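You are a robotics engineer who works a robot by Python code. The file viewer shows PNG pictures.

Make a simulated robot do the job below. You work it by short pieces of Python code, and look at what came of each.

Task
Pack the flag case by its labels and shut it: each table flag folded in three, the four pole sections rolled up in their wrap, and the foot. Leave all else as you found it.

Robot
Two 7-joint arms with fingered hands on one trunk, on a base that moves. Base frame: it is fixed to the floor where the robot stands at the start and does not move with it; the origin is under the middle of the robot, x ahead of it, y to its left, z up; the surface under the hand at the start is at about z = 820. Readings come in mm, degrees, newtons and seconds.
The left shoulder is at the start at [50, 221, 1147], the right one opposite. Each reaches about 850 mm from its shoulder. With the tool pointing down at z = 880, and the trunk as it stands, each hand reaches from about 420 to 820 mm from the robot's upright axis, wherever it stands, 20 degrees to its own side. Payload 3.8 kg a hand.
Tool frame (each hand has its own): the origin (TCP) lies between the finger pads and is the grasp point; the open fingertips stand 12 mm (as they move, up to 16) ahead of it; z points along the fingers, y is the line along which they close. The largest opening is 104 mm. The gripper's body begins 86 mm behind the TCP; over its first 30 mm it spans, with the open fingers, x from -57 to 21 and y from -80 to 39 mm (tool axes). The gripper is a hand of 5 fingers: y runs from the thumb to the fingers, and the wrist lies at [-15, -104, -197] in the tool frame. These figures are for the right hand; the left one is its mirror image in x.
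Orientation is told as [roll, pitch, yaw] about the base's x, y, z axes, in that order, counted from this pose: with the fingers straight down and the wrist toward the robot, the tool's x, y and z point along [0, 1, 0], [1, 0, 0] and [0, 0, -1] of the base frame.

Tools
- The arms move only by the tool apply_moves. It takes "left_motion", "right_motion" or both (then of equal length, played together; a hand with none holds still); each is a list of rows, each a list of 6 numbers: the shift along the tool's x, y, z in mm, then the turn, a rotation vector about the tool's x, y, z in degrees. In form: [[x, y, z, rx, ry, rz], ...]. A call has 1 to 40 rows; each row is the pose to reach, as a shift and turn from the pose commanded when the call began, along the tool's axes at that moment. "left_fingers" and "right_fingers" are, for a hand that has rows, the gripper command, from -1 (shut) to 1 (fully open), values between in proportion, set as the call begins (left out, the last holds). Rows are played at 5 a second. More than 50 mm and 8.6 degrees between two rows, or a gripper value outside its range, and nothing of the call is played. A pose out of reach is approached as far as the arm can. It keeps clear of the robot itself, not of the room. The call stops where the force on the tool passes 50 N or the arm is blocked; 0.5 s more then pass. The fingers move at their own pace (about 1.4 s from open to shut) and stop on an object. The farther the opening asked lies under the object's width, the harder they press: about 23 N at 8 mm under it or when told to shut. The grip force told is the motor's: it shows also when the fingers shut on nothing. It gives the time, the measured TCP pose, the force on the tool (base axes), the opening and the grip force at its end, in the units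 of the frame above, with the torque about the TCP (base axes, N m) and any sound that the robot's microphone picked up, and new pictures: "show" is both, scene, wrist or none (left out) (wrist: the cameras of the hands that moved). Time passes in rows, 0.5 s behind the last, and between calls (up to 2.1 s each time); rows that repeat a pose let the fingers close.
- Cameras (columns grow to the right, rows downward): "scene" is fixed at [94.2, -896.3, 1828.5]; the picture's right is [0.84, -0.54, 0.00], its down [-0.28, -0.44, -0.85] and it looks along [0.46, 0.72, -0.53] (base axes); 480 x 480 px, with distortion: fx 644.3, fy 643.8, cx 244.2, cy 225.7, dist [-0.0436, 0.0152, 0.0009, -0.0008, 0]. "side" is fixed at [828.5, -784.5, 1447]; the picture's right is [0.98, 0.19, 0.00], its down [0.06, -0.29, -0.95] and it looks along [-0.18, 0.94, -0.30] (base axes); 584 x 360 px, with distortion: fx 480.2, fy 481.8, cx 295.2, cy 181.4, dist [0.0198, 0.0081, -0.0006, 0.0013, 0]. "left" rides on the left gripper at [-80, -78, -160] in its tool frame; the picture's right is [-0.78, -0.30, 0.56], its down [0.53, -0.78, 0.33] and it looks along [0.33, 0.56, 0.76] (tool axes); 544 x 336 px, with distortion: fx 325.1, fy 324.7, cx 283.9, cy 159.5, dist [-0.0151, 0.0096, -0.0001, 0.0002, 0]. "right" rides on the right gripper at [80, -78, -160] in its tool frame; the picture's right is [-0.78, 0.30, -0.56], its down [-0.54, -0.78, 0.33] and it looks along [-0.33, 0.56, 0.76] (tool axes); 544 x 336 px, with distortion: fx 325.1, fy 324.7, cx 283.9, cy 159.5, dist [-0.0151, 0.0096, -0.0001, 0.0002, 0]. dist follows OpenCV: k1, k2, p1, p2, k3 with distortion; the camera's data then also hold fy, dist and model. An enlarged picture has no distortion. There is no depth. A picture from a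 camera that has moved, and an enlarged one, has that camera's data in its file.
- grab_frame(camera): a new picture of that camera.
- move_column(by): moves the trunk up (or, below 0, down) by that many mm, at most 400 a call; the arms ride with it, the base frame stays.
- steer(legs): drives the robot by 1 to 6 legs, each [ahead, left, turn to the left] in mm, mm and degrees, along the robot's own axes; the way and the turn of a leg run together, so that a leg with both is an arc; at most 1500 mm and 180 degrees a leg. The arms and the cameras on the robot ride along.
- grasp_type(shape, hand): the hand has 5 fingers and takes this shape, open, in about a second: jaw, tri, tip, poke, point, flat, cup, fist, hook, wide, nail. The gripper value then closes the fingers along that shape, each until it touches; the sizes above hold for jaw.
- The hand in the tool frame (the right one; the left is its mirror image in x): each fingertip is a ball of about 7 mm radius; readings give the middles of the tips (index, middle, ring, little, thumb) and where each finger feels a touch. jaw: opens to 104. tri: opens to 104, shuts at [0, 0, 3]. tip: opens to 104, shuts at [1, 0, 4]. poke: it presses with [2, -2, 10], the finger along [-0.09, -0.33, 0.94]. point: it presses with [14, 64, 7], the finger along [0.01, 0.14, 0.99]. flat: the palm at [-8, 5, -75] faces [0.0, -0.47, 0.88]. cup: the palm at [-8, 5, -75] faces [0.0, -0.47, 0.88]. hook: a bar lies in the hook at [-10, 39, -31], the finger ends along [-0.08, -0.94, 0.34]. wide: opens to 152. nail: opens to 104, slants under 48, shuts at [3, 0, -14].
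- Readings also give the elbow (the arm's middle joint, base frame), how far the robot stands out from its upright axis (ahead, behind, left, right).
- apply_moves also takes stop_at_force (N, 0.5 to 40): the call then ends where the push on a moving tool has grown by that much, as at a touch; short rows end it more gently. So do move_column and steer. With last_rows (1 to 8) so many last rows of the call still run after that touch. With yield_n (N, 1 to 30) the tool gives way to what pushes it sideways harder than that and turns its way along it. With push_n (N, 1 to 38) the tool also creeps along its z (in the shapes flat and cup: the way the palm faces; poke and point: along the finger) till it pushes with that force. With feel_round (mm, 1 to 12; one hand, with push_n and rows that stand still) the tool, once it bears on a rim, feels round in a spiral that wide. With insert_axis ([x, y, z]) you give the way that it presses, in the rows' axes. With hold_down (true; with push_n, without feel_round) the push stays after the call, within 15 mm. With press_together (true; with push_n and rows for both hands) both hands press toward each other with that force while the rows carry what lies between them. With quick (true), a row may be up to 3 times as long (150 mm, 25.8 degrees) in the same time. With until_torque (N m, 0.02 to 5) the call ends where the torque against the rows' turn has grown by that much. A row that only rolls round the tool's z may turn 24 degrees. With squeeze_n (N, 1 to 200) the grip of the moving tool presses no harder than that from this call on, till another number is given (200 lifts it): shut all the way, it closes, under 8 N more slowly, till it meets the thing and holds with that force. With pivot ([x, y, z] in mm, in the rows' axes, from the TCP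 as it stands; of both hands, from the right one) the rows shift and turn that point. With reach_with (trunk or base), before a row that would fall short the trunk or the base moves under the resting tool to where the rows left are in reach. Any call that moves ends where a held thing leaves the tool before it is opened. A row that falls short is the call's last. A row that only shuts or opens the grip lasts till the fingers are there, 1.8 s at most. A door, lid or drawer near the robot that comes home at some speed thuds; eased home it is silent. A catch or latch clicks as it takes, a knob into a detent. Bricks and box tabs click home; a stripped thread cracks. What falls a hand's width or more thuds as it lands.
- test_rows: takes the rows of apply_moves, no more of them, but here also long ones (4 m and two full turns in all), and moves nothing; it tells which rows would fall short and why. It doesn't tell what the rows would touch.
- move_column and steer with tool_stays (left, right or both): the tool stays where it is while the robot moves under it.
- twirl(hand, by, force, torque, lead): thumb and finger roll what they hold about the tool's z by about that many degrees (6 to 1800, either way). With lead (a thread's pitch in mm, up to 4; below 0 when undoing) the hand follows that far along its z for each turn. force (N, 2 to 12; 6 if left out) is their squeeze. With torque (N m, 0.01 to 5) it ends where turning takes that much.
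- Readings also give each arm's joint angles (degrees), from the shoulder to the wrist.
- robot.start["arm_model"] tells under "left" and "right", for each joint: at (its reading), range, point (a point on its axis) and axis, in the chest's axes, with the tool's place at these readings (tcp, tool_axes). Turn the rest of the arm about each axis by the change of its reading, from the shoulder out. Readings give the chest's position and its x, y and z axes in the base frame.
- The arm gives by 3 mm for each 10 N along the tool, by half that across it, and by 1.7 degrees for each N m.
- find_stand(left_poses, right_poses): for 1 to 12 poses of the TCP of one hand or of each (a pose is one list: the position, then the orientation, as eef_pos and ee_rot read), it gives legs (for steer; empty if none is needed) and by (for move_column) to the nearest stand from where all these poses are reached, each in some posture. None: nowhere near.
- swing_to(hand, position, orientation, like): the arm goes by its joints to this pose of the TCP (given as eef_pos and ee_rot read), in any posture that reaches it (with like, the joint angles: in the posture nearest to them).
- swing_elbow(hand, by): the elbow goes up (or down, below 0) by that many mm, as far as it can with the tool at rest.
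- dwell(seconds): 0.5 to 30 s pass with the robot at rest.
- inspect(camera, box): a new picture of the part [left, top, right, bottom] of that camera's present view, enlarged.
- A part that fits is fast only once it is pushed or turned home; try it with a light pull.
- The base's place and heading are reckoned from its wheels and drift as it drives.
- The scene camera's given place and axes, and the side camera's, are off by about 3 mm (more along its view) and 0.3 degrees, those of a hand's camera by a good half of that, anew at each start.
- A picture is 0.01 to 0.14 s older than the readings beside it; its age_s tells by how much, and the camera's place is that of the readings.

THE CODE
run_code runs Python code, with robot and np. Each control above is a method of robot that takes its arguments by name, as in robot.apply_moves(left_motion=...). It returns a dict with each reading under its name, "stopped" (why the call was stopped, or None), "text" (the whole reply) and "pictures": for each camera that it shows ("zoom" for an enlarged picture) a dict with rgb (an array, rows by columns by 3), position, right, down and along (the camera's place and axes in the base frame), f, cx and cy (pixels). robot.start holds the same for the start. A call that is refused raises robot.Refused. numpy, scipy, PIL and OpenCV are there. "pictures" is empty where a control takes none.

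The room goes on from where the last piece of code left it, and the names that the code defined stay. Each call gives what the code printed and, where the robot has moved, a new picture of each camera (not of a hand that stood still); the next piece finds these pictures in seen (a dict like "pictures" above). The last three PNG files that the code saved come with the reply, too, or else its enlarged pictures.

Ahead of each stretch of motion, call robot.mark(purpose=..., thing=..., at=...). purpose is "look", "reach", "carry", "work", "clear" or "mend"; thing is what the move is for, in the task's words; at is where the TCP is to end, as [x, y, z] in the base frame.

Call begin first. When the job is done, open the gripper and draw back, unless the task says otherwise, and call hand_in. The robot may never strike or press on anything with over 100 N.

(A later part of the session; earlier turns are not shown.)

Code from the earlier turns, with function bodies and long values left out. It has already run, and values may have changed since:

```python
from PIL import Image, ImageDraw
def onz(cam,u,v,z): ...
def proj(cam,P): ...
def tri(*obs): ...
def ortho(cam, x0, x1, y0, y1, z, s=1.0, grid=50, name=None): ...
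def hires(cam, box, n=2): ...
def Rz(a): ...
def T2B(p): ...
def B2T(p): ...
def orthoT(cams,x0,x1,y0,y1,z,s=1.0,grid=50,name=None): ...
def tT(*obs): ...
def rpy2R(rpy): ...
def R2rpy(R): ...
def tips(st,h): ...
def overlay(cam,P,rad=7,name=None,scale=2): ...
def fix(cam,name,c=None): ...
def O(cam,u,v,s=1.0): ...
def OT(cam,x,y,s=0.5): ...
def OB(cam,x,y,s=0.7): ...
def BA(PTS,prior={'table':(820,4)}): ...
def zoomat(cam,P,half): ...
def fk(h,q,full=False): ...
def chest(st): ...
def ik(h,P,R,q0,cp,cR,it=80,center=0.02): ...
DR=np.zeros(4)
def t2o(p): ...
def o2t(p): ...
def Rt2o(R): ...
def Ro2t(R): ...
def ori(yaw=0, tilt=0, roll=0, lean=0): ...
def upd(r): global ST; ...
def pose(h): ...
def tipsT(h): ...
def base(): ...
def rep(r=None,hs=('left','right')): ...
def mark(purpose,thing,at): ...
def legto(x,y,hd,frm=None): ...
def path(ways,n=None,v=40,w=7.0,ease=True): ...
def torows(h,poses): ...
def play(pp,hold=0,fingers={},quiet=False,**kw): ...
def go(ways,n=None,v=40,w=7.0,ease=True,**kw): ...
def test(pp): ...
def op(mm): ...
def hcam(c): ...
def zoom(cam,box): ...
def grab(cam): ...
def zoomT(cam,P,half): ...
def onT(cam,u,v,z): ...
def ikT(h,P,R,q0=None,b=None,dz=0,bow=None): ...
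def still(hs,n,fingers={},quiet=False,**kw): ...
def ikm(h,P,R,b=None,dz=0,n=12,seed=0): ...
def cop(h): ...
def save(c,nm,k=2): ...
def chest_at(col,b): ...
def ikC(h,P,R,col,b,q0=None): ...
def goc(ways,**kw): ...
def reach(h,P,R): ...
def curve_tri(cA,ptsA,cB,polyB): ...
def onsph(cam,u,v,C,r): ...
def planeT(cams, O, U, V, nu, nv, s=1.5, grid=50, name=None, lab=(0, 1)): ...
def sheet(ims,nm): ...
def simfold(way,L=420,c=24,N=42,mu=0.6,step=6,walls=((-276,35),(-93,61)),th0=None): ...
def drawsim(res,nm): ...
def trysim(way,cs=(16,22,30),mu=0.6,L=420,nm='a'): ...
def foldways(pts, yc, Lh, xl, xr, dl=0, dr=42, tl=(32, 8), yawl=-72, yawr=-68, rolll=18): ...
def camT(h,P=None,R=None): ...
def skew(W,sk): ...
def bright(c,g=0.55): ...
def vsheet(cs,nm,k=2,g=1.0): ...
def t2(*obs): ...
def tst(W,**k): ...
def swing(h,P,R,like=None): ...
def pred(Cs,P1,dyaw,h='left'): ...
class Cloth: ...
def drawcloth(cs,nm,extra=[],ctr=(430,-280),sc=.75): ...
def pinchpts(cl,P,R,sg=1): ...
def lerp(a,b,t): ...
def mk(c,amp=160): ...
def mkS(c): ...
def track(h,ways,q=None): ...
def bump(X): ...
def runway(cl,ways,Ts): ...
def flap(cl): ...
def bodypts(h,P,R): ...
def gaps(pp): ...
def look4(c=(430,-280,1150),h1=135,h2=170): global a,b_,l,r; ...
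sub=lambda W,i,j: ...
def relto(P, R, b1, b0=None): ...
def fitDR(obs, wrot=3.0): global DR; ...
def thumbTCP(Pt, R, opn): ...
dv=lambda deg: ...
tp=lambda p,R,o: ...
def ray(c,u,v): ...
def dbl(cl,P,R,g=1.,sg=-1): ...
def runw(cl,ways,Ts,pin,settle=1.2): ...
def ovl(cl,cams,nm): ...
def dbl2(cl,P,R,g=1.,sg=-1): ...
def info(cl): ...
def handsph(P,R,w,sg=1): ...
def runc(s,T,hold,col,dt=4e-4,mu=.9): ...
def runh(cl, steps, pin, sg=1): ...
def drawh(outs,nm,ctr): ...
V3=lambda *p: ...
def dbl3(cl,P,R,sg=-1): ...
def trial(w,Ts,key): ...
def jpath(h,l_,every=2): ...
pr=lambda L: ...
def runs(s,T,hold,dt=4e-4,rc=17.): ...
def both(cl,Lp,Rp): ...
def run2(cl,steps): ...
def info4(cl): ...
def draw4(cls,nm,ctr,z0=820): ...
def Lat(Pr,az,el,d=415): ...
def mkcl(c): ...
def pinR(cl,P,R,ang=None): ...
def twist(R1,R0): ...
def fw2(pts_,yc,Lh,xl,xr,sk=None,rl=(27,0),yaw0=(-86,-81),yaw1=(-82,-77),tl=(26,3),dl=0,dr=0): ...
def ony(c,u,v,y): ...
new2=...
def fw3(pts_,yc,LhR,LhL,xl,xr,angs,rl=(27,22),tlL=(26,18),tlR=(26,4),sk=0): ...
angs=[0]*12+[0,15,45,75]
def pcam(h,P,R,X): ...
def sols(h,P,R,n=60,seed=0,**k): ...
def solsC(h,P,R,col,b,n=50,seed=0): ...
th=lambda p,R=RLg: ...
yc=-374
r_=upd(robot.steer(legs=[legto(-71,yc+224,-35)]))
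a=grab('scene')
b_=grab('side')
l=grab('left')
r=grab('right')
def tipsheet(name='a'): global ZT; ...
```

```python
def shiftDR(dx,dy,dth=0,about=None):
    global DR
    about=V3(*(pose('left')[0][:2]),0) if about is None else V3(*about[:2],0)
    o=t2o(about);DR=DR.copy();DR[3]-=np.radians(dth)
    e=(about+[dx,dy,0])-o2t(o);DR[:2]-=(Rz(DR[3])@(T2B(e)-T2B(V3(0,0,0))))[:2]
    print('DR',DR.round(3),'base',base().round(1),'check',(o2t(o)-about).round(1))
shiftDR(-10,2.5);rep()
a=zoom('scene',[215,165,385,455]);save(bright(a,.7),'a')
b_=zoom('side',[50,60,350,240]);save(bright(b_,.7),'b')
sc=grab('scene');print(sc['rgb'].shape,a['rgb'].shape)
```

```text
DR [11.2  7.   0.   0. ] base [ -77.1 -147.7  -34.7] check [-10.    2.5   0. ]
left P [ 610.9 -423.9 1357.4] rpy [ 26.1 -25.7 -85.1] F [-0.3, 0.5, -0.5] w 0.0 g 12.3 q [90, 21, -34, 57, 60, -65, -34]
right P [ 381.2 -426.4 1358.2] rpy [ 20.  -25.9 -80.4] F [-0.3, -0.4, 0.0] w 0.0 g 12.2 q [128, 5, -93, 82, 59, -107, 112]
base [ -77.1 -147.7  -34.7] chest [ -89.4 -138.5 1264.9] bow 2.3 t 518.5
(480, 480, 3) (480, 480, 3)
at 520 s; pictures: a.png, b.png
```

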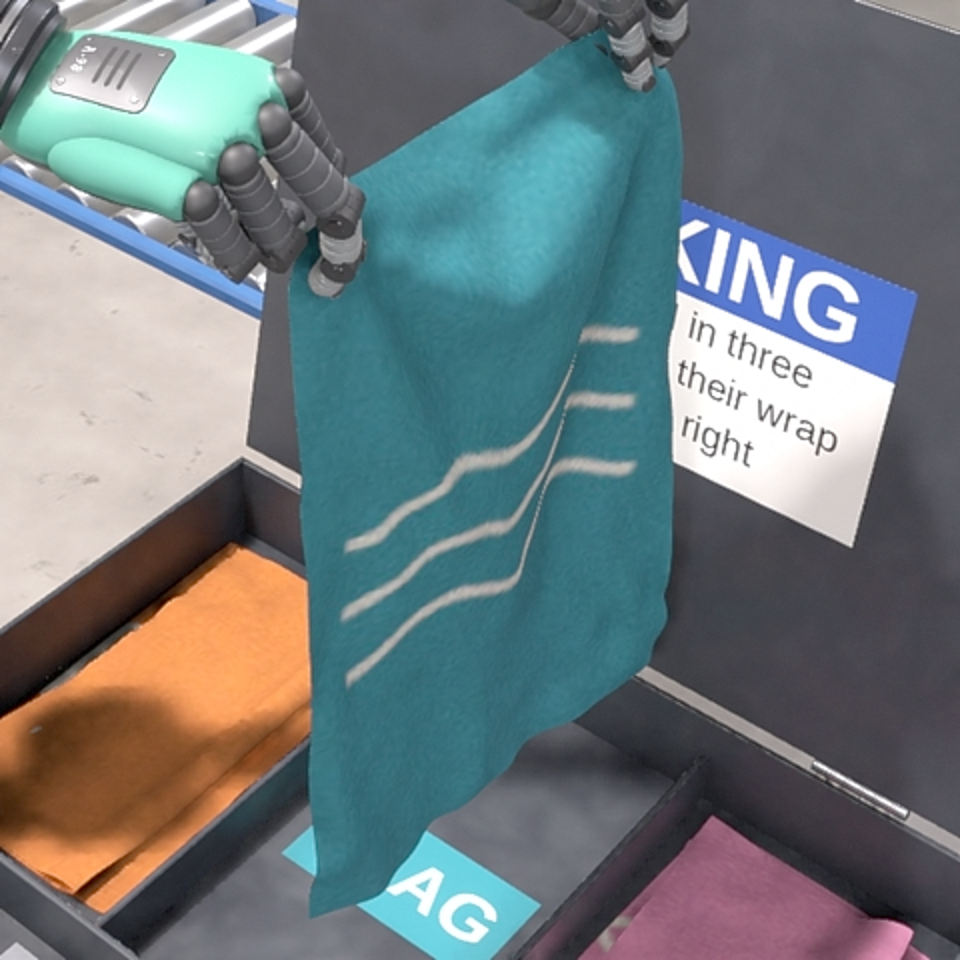

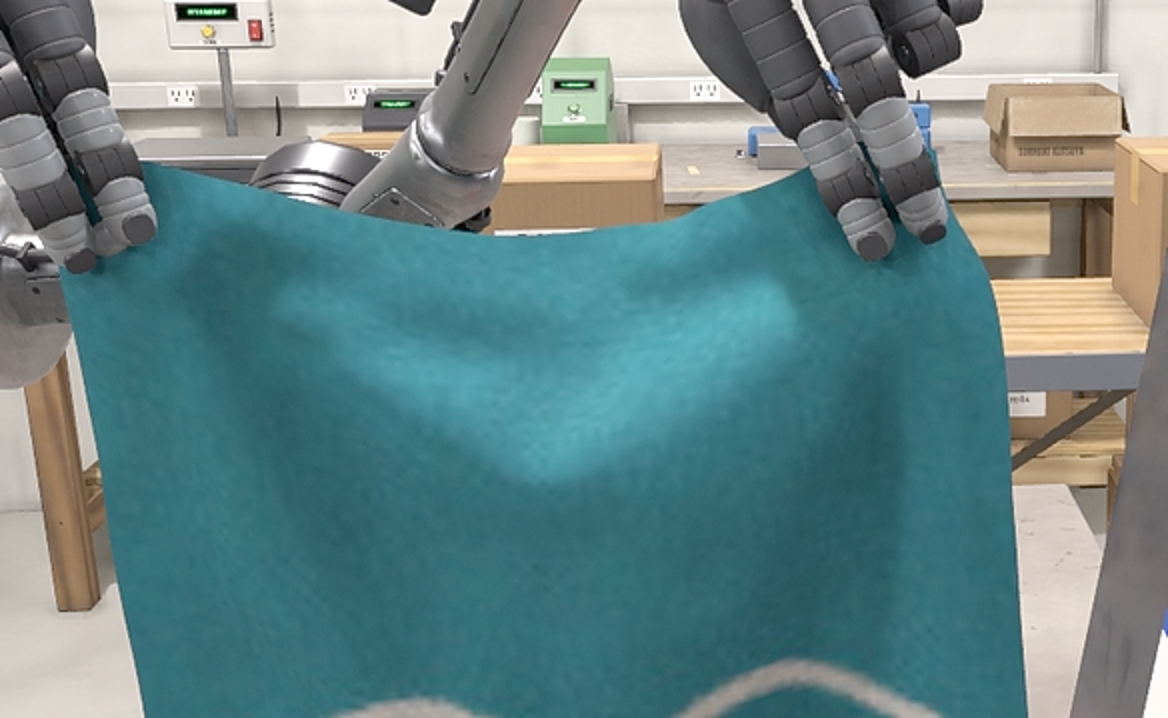

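```python
mark('carry','teal flag',(638,yc-45,1270))
r_=goc({'left':[(V3(637,yc-45,1356),ori(-86,26,27))],'right':[(V3(398,yc-45,1356),ori(-81,26,22))]},n=5,hold=2)
a=zoom('scene',[215,165,385,455]);save(bright(a,.7),'a')
b_=zoom('side',[50,60,350,240]);save(bright(b_,.7),'b')
```

```text
| left_mean force: [-0.27, -0.13, -0.47]
  | right_mean force: [0.14, 0.0, 0.21]
  | left joints allow a turn about the tool's z of: [10.0, -110.0]
  | right joints allow a turn about the tool's z of: [50.0, -180.0]
left P [ 636.5 -419.1 1357.8] rpy [ 27.  -26.2 -86.2] F [0.5, -0.3, 0.4] w 0.0 g 11.5 q [92, 20, -33, 48, 62, -62, -41]
right P [ 397.1 -418.  1355.9] rpy [ 21.9 -25.9 -80.9] F [0.0, -0.5, -0.7] w 0.0 g 12.2 q [127, 2, -93, 79, 57, -105, 113]
base [ -77.1 -147.6  -34.7] chest [ -89.8 -136.6 1264.6] bow 2.3 t 521.3
at 522 s; pictures: scene, right, left, side, a.png, b.png
```

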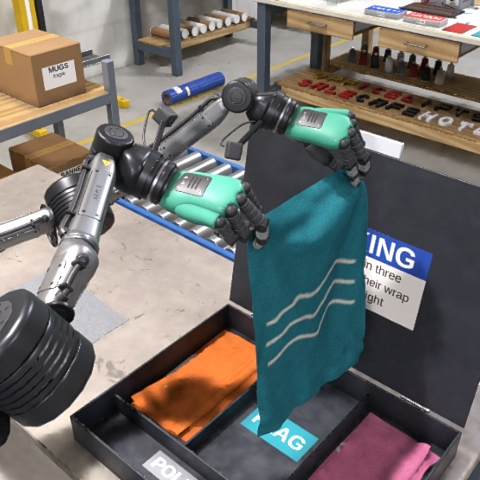

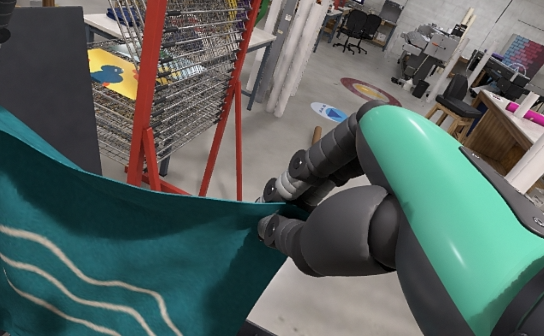

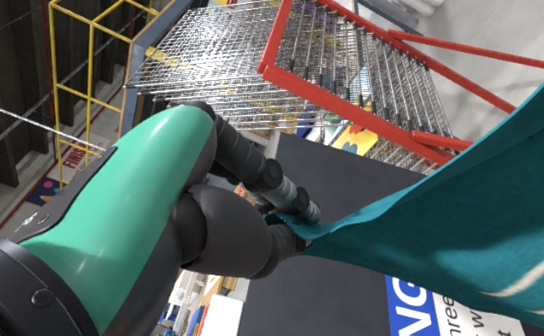

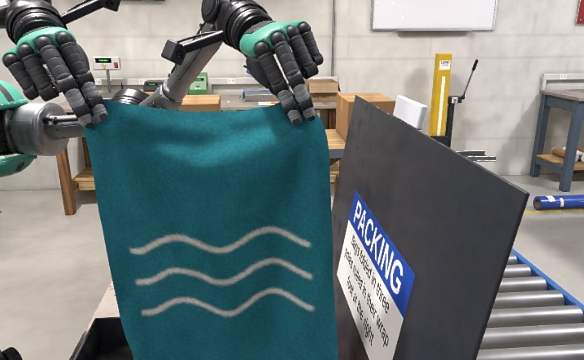

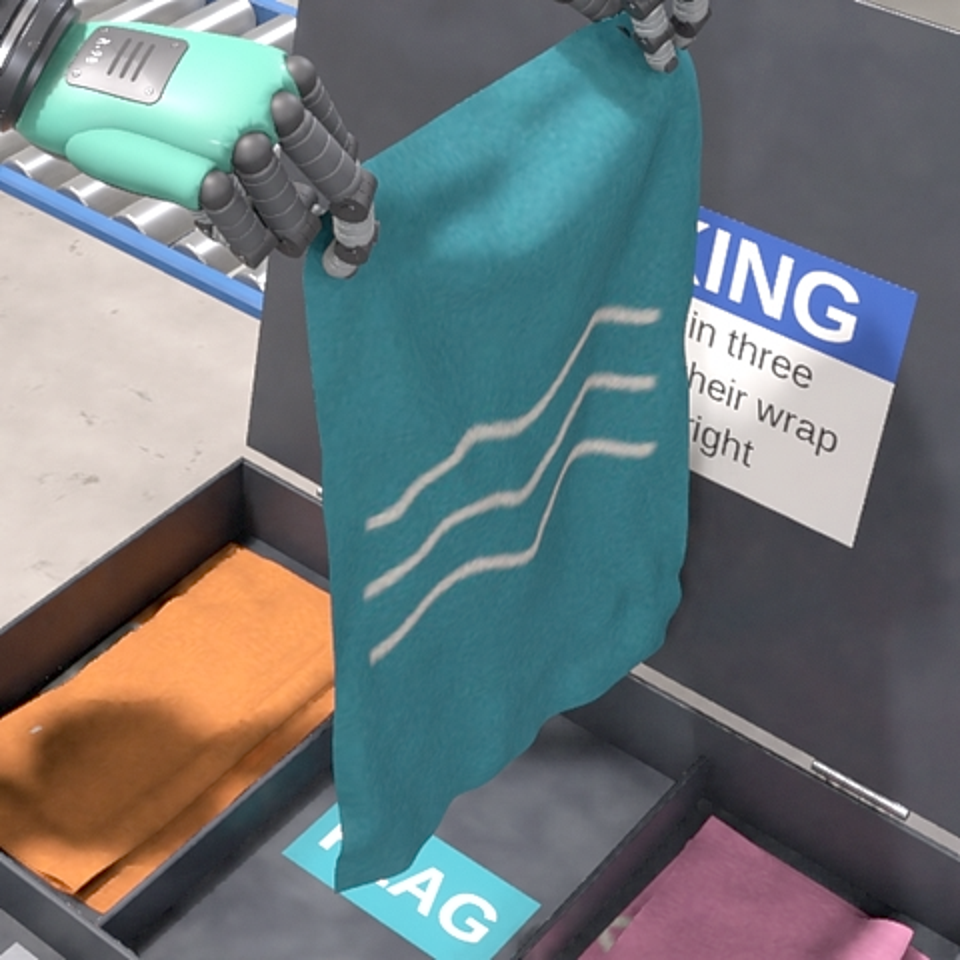

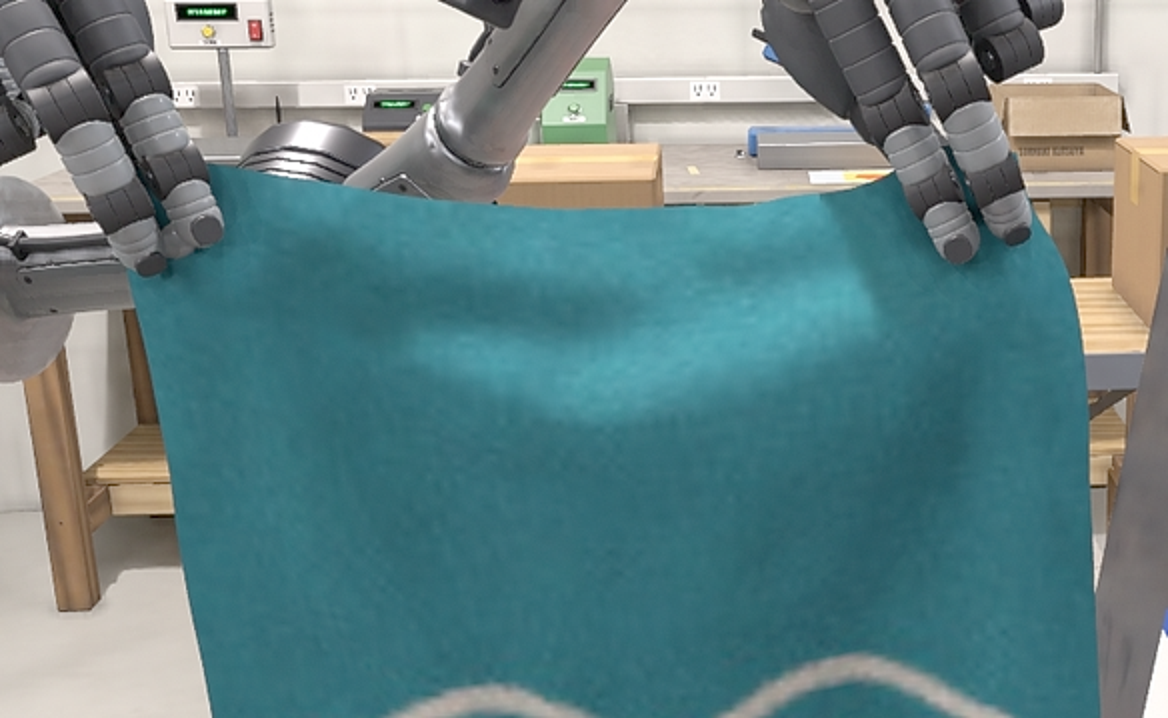

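```python
r_=upd(robot.move_column(by=-86));rep(r_)
```

```text
left P [ 635.4 -418.2 1273.5] rpy [ 27.  -26.2 -86.2] F [-0.4, 0.0, -0.3] w 0.0 g 12.2 q [90, 17, -20, 57, 50, -71, -40]
right P [ 398.3 -417.8 1271.6] rpy [ 22.  -26.1 -81. ] F [-0.8, -0.4, -0.7] w 0.0 g 12.0 q [122, 2, -81, 83, 45, -115, 108]
base [ -77.  -147.6  -34.7] chest [ -72.3 -148.  1177.2] bow 6.6 t 523.6
at 524 s; pictures: scene, right, left, side
```

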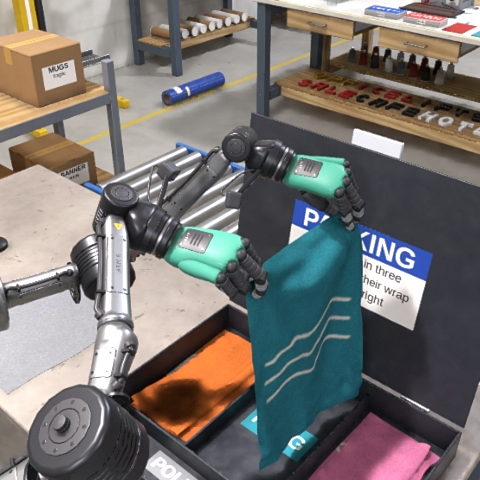

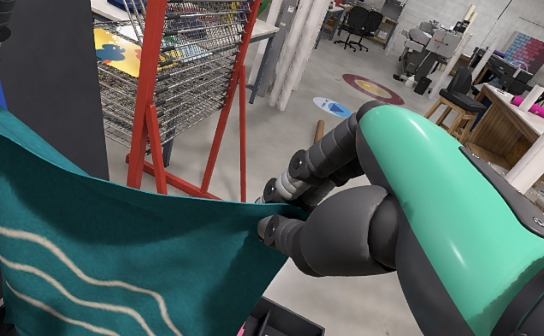

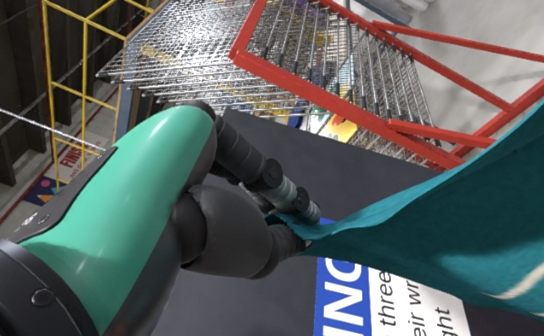

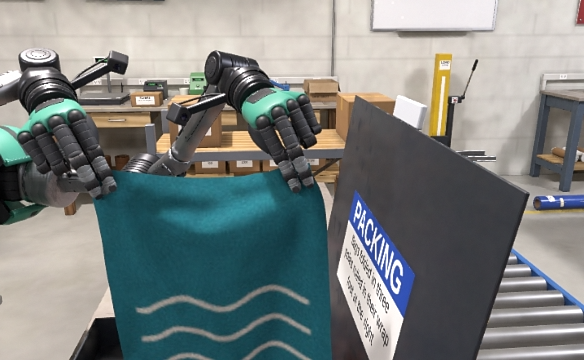

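```python
a=zoom('scene',[220,320,380,480]);save(bright(a,.6),'a')
b_=grab('side');save(bright(b_,.7),'b')
sc=grab('scene');save(sc,'c')
```

```text
at 525 s; pictures: a.png, b.png, c.png
```

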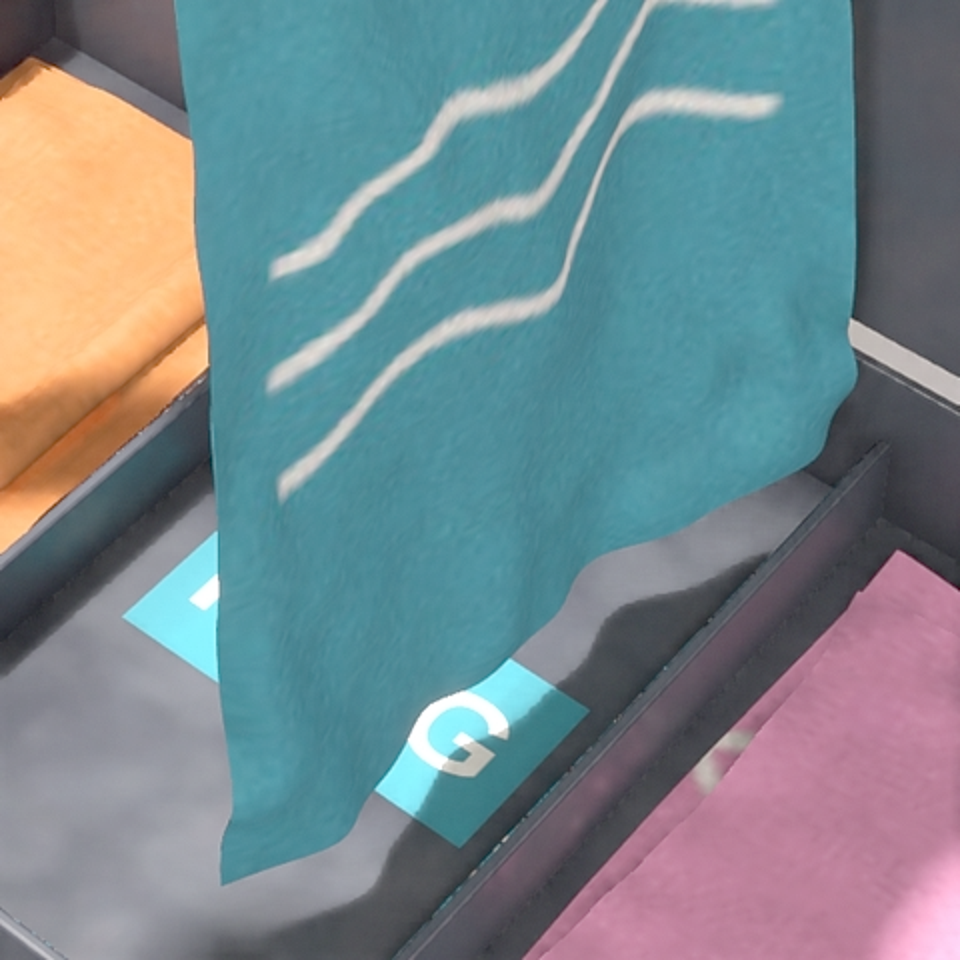

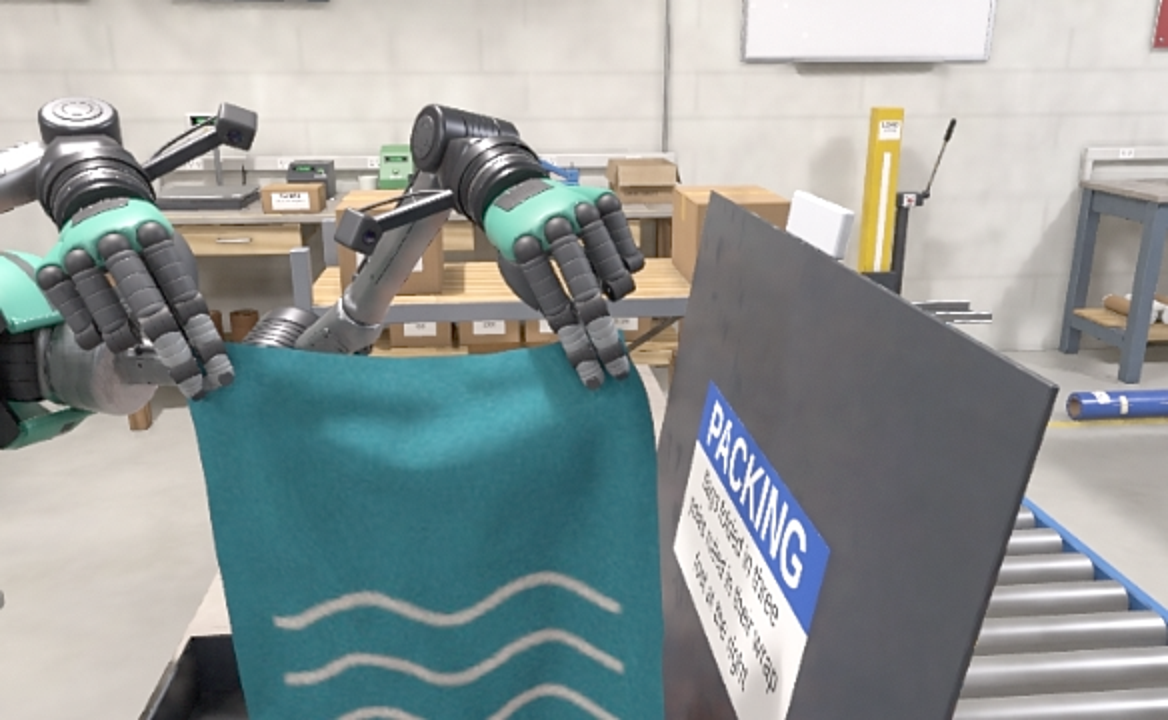

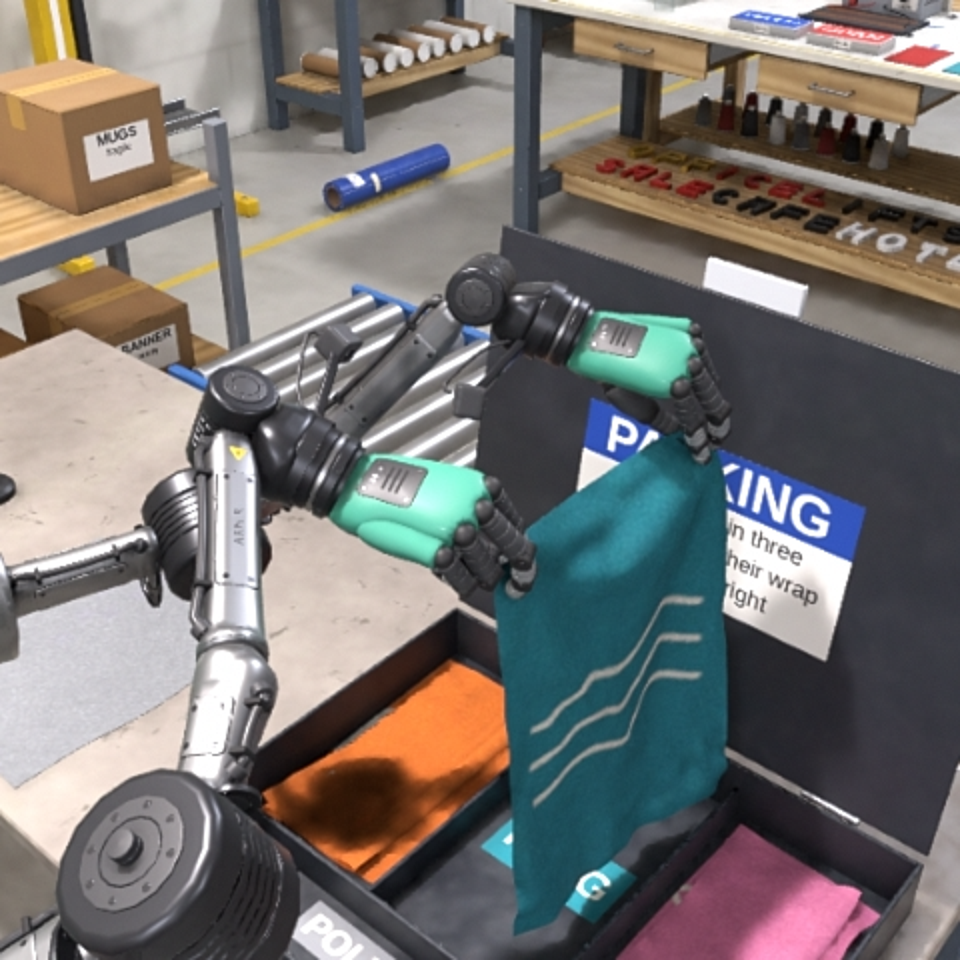

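```python
for uv in [(222,884),(345,838),(420,715),(520,650),(590,560),(700,520),(815,460),(855,385)]: print(uv,onT(a,uv[0]/2,uv[1]/2,851).round())
print('shadow',[onT(a,u/2,v/2,827.5).round().tolist() for u,v in [(225,937),(372,890),(450,775),(555,685),(625,603),(770,553)]])
Wf=fw3(new2,yc,422,422,640,397,angs)
for h in Wf: print(h,[p.round().tolist() for p,_ in Wf[h]])
print(tst(sub(Wf,0,10),v=14,w=5));print(tst(Wf,v=30,w=5));print(track('right',Wf['right']),track('left',Wf['left']))
```

```text
(222, 884) [ 413. -410.  851.]
(345, 838) [ 450. -427.  851.]
(420, 715) [ 502. -416.  851.]
(520, 650) [ 543. -424.  851.]
(590, 560) [ 588. -420.  851.]
(700, 520) [ 626. -437.  851.]
(815, 460) [ 674. -451.  851.]
(855, 385) [ 712. -443.  851.]
shadow [[413.0, -411.0, 828.0], [455.0, -434.0, 828.0], [505.0, -426.0, 828.0], [556.0, -430.0, 828.0], [599.0, -428.0, 828.0], [649.0, -452.0, 828.0]]
left [[640.0, -452.0, 1262.0], [640.0, -452.0, 1251.0], [640.0, -426.0, 1242.0], [640.0, -394.0, 1224.0], [640.0, -368.0, 1197.0], [640.0, -330.0, 1153.0], [640.0, -322.0, 1133.0], [640.0, -324.0, 1117.0], [640.0, -336.0, 1093.0], [640.0, -382.0, 1046.0], [640.0, -430.0, 994.0], [640.0, -450.0, 960.0], [640.0, -442.0, 935.0], [640.0, -400.0, 903.0], [640.0, -362.0, 874.0], [640.0, -336.0, 854.0]]
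right [[397.0, -452.0, 1262.0], [397.0, -452.0, 1251.0], [397.0, -426.0, 1242.0], [397.0, -394.0, 1224.0], [397.0, -368.0, 1197.0], [397.0, -330.0, 1153.0], [397.0, -322.0, 1133.0], [397.0, -324.0, 1117.0], [397.0, -336.0, 1093.0], [397.0, -382.0, 1046.0], [397.0, -430.0, 994.0], [397.0, -450.0, 960.0], [397.0, -442.0, 935.0], [397.0, -400.0, 903.0], [397.0, -362.0, 874.0], [397.0, -336.0, 854.0]]
every row is in reach
every row is in reach
([46, -4, -67, 88, -11, -101, 110], 0, array([  20., -425.,  958.])) ([49, 41, -44, 74, 62, -29, -37], 0, array([ 329.,   58., 1015.]))
at 525 s; pictures: scene, side
```

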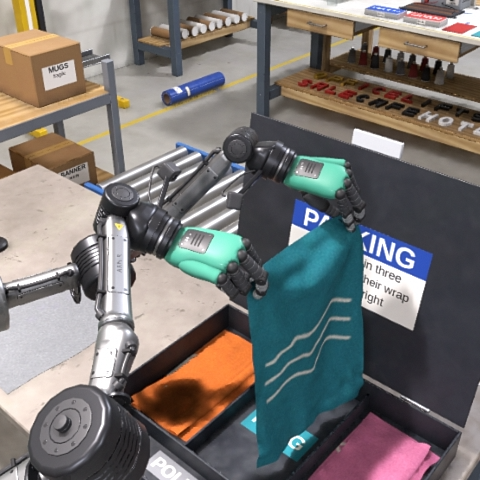

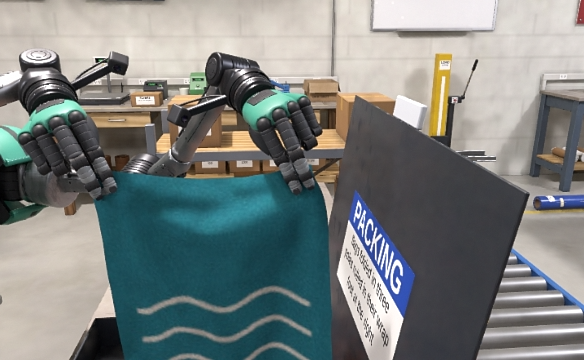

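```python
ca=zoomT('scene',(505,343,1150),130);cb=zoomT('side',(505,343,1150),135)
print('near corner',t2((ca,37,814),(cb,499,558)),'far',t2((ca,423,675),(cb,753,543)),'mid',t2((ca,200,765),(cb,620,550)))
print('waves then',t2((ca,17,603),(cb,502,410)),t2((ca,333,486),(cb,712,404)))
print('waves now',t2((a,270,274),(b_,276,622)),t2((a,268,386),(b_,287,680)),t2((sc,702,600),(b_,621,609)),t2((sc,701,638),(b_,624,669)))
for uv in [(192,405),(215,560),(245,718),(655,430),(662,560),(665,718)]: print(uv,ony(b_,*uv,-419).round())
save(zoom('scene',[330,365,385,420]),'a')
```

```text
near corner (array([406.3, 365.9, 931.2]), [7.0, 7.0]) far (array([676.8, 300.8, 952.1]), [5.5, 5.5]) mid (array([532.3, 368.1, 921.6]), [7.3, 7.3])
waves then (array([ 418.8,  348.6, 1098.7]), [0.9, 0.9]) (array([ 637.9,  321. , 1105.3]), [1.1, 1.1])
waves now (array([ 422.6, -415.2, 1098.4]), [0.2, 0.2]) (array([ 425.2, -413.2, 1053.1]), [0.1, 0.1]) (array([ 647.8, -428.7, 1103.6]), [0.1, 0.1]) (array([ 649.9, -430.8, 1059.2]), [0.0, 0.0])
(192, 405) [ 389. -419. 1251.]
(215, 560) [ 391. -419. 1147.]
(245, 718) [ 397. -419. 1030.]
(655, 430) [ 670. -419. 1225.]
(662, 560) [ 676. -419. 1133.]
(665, 718) [ 681. -419. 1009.]
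at 525 s; pictures: a.png
```

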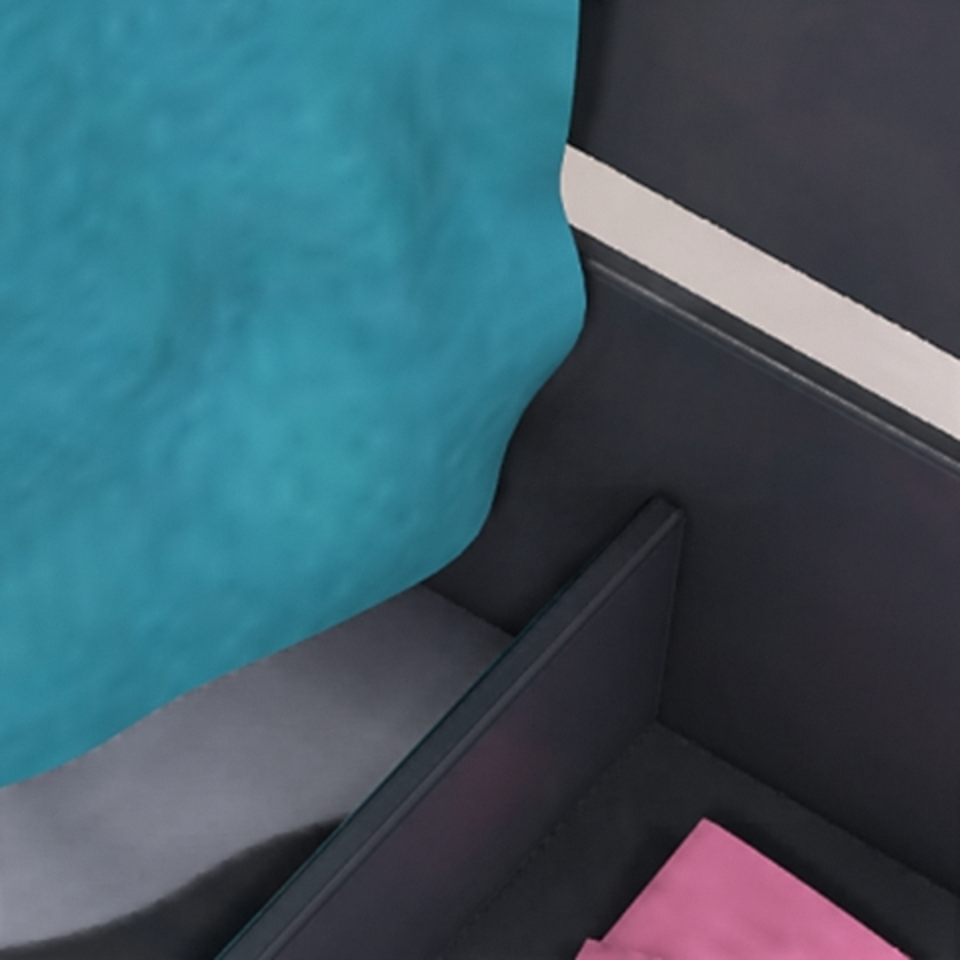

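```python
Wf=fw3(new2,yc,425,418,626,383,angs,sk=-28)
for h in Wf: print(h,[p.round().tolist() for p,_ in Wf[h]][:11])
print(tst(Wf,v=30,w=5))
mark('work','teal flag',Wf['left'][9][0])
r_=goc(sub(Wf,0,10),v=14,w=5,hold=1)
a=zoom('scene',[180,300,380,480]);save(bright(a,.6),'a')
b_=grab('side');save(bright(b_,.7),'b')
l=grab('left'); r=grab('right'); vsheet([l,r],'c',g=.6)
```

```text
left [[626.0, -438.0, 1258.0], [626.0, -438.0, 1247.0], [626.0, -412.0, 1238.0], [626.0, -382.0, 1220.0], [626.0, -358.0, 1193.0], [626.0, -325.0, 1149.0], [626.0, -319.0, 1129.0], [626.0, -322.0, 1113.0], [626.0, -336.0, 1089.0], [626.0, -382.0, 1042.0], [626.0, -430.0, 990.0]]
right [[383.0, -466.0, 1265.0], [383.0, -466.0, 1254.0], [383.0, -439.0, 1245.0], [383.0, -405.0, 1227.0], [383.0, -377.0, 1200.0], [383.0, -336.0, 1156.0], [383.0, -326.0, 1136.0], [383.0, -327.0, 1120.0], [383.0, -337.0, 1096.0], [383.0, -382.0, 1049.0], [383.0, -430.0, 997.0]]
every row is in reach
  | left joints allow a turn about the tool's z of: [80.0, -100.0]
  | right joints allow a turn about the tool's z of: [40.0, -120.0]
left P [ 627.  -379.7 1039.7] rpy [ 26.9 -21.9 -83.3] F [-0.4, 0.0, 0.5] w 0.0 g 12.4 q [54, 26, -17, 83, 47, -60, -38]
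right P [ 381.1 -381.1 1047.4] rpy [ 22.  -14.9 -78.1] F [0.1, -0.6, -0.1] w 0.0 g 12.0 q [117, 4, -103, 100, 58, -100, 142]
base [ -77.1 -147.5  -34.7] chest [ -71.5 -149.  1174.8] bow 6.6 t 531.4
at 532 s; pictures: scene, right, left, side, a.png, b.png, c.png
```

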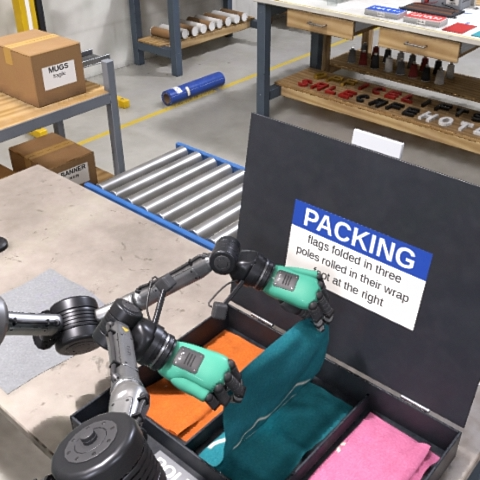

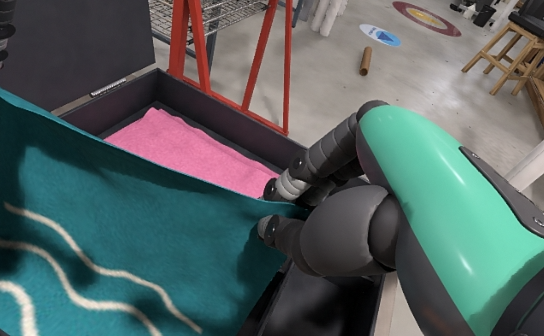

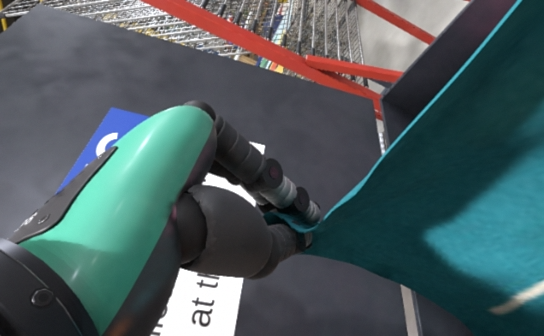

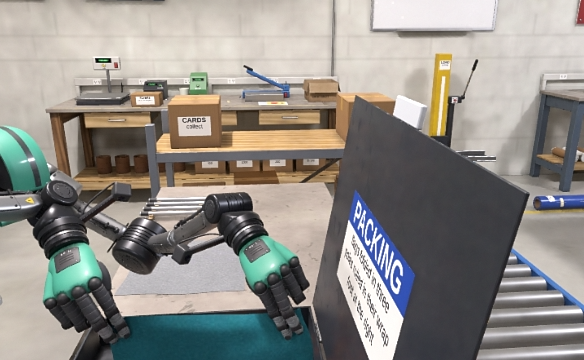

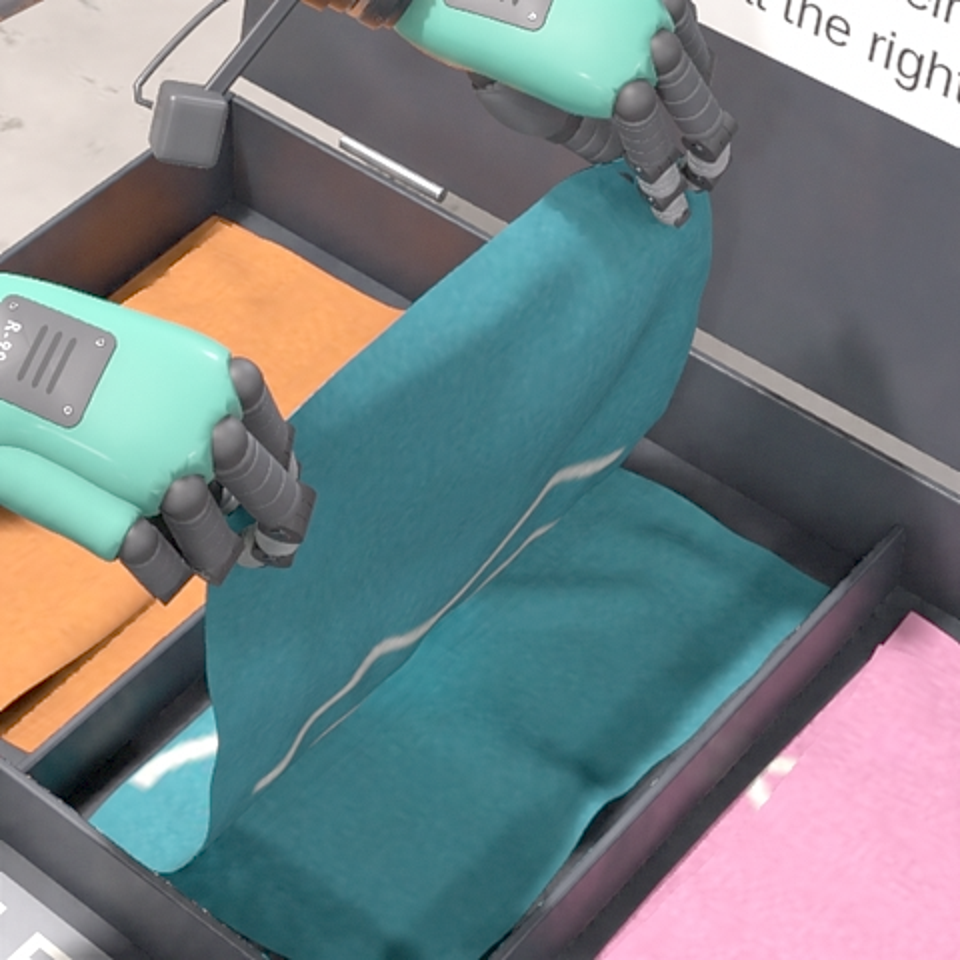

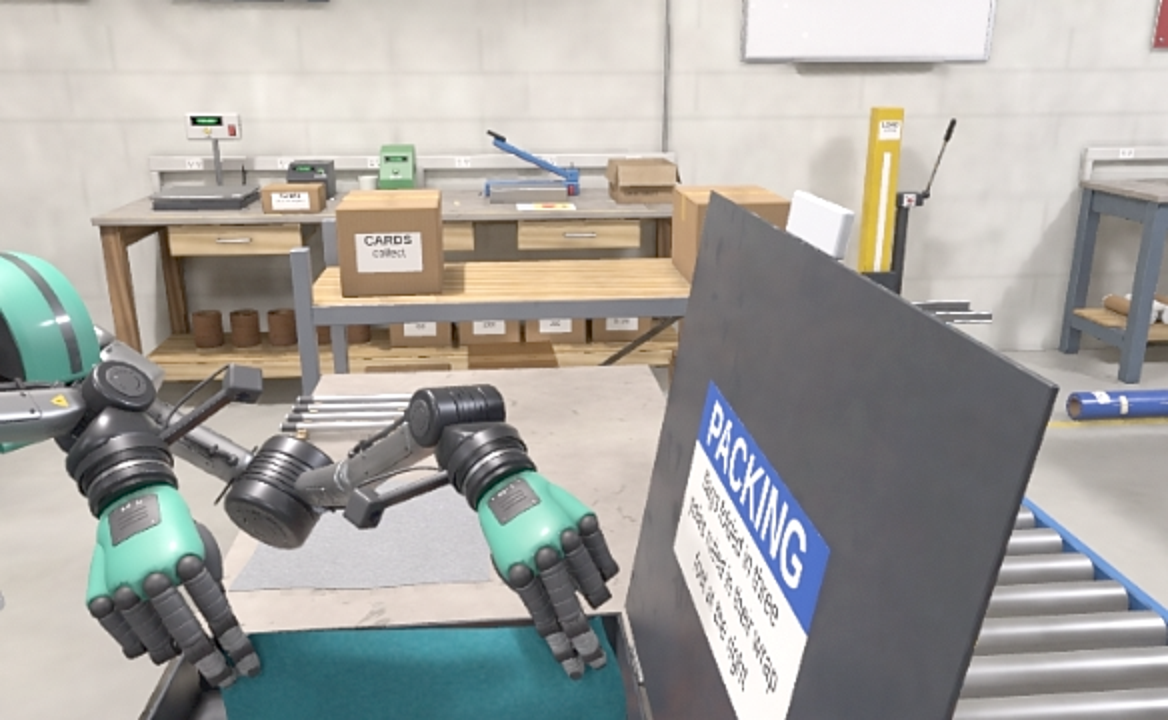

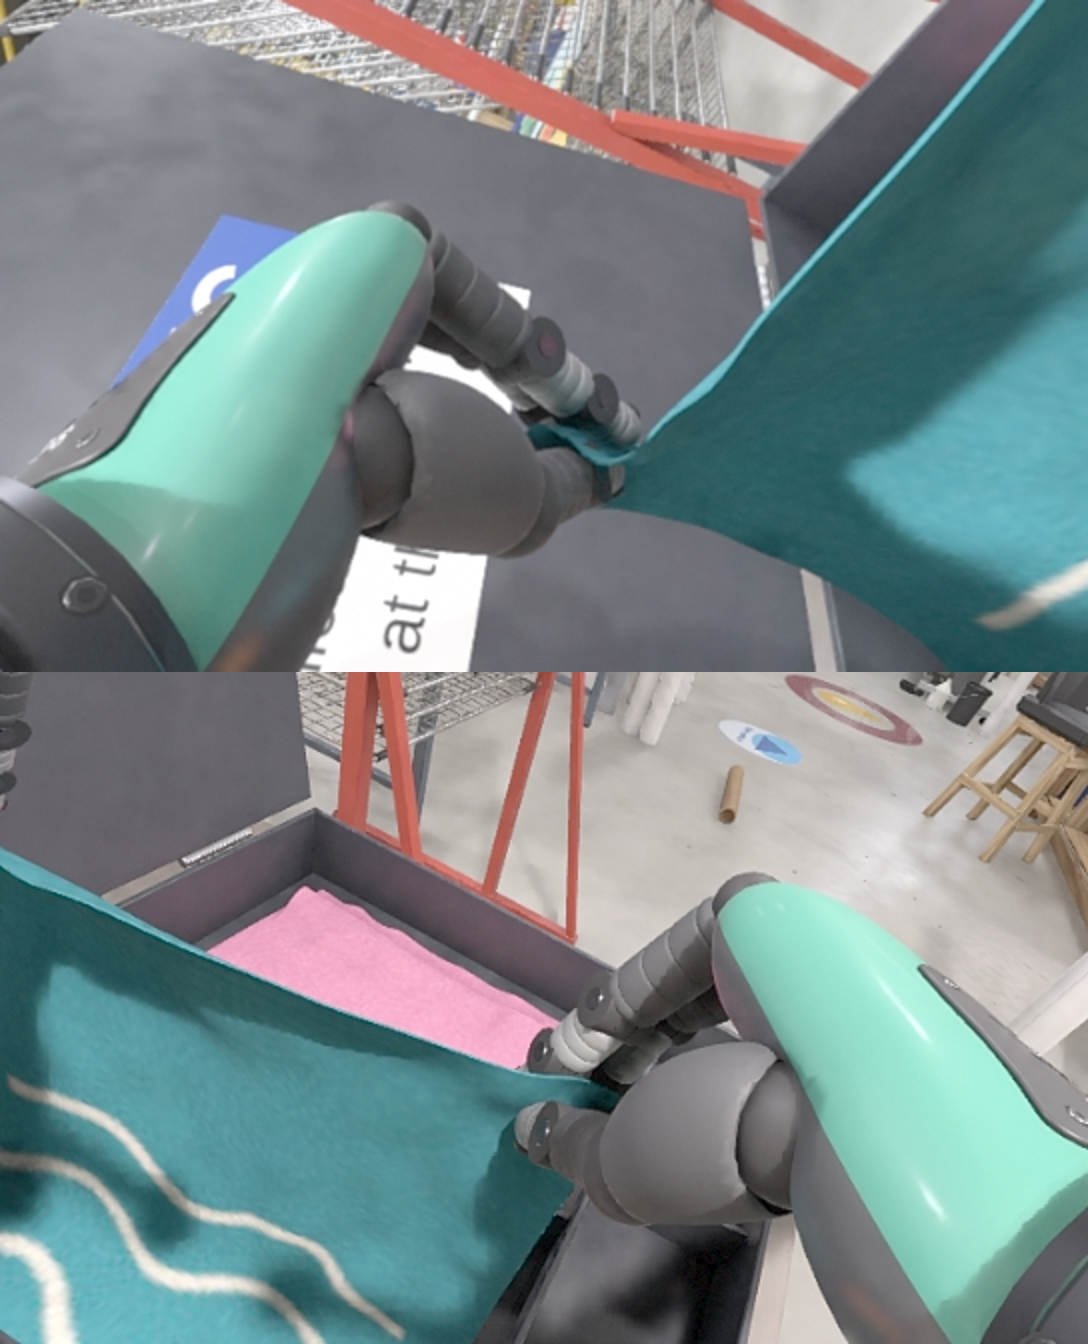

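```python
for nm,uv,z in [('crease',(88,822),834),('crease',(150,755),834),('crease',(210,705),834),('hem',(500,945),829),('hem',(590,812),832),('hem',(680,740),829),('far',(828,585),829),('far',(720,520),829),('far',(622,468),829),('near',(260,950),829),('near',(180,880),829)]: print(nm,onT(a,uv[0]/2,uv[1]/2,z).round())
for h in Wf: print(h,[p.round().tolist() for p,_ in Wf[h]][9:])
```

```text
crease [ 371. -302.  834.]
crease [ 410. -298.  834.]
crease [ 444. -299.  834.]
hem [ 436. -454.  829.]
hem [ 505. -445.  832.]
hem [ 559. -450.  829.]
far [ 666. -450.  829.]
far [ 666. -395.  829.]
far [ 663. -344.  829.]
near [ 376. -388.  829.]
near [ 378. -344.  829.]
left [[626.0, -382.0, 1042.0], [626.0, -430.0, 990.0], [626.0, -450.0, 956.0], [626.0, -442.0, 931.0], [626.0, -401.0, 898.0], [626.0, -366.0, 869.0], [626.0, -342.0, 852.0]]
right [[383.0, -382.0, 1049.0], [383.0, -430.0, 997.0], [383.0, -450.0, 963.0], [383.0, -442.0, 938.0], [383.0, -400.0, 905.0], [383.0, -362.0, 874.0], [383.0, -336.0, 854.0]]
at 532 s; pictures: none, as the robot has not moved
```

```python
mark('work','teal flag',Wf['left'][15][0])
r_=goc(sub(Wf,10,15),v=14,w=5,hold=1)
a=zoom('scene',[180,320,370,480]);save(bright(a,.6),'a')
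l=grab('left'); r=grab('right'); vsheet([l,r],'c',g=.6)
```

```text
| left joints allow a turn about the tool's z of: [80.0, -60.0]
  | right joints allow a turn about the tool's z of: [60.0, -360.0]
left P [ 626.6 -365.7  868.3] rpy [ 26.8 -18.  -81.6] F [-0.5, -1.0, -0.4] w 0.0 g 11.5 q [41, 25, -21, 76, 46, -42, -44]
right P [ 384.  -360.4  874.1] rpy [ 22.   -4.  -77.1] F [-0.2, -0.4, 0.2] w 0.0 g 12.1 q [93, 4, -108, 95, 42, -91, 148]
base [ -77.1 -147.6  -34.7] chest [ -71.7 -148.6 1178.6] bow 6.5 t 536.3
at 537 s; pictures: scene, right, left, side, a.png, c.png
```

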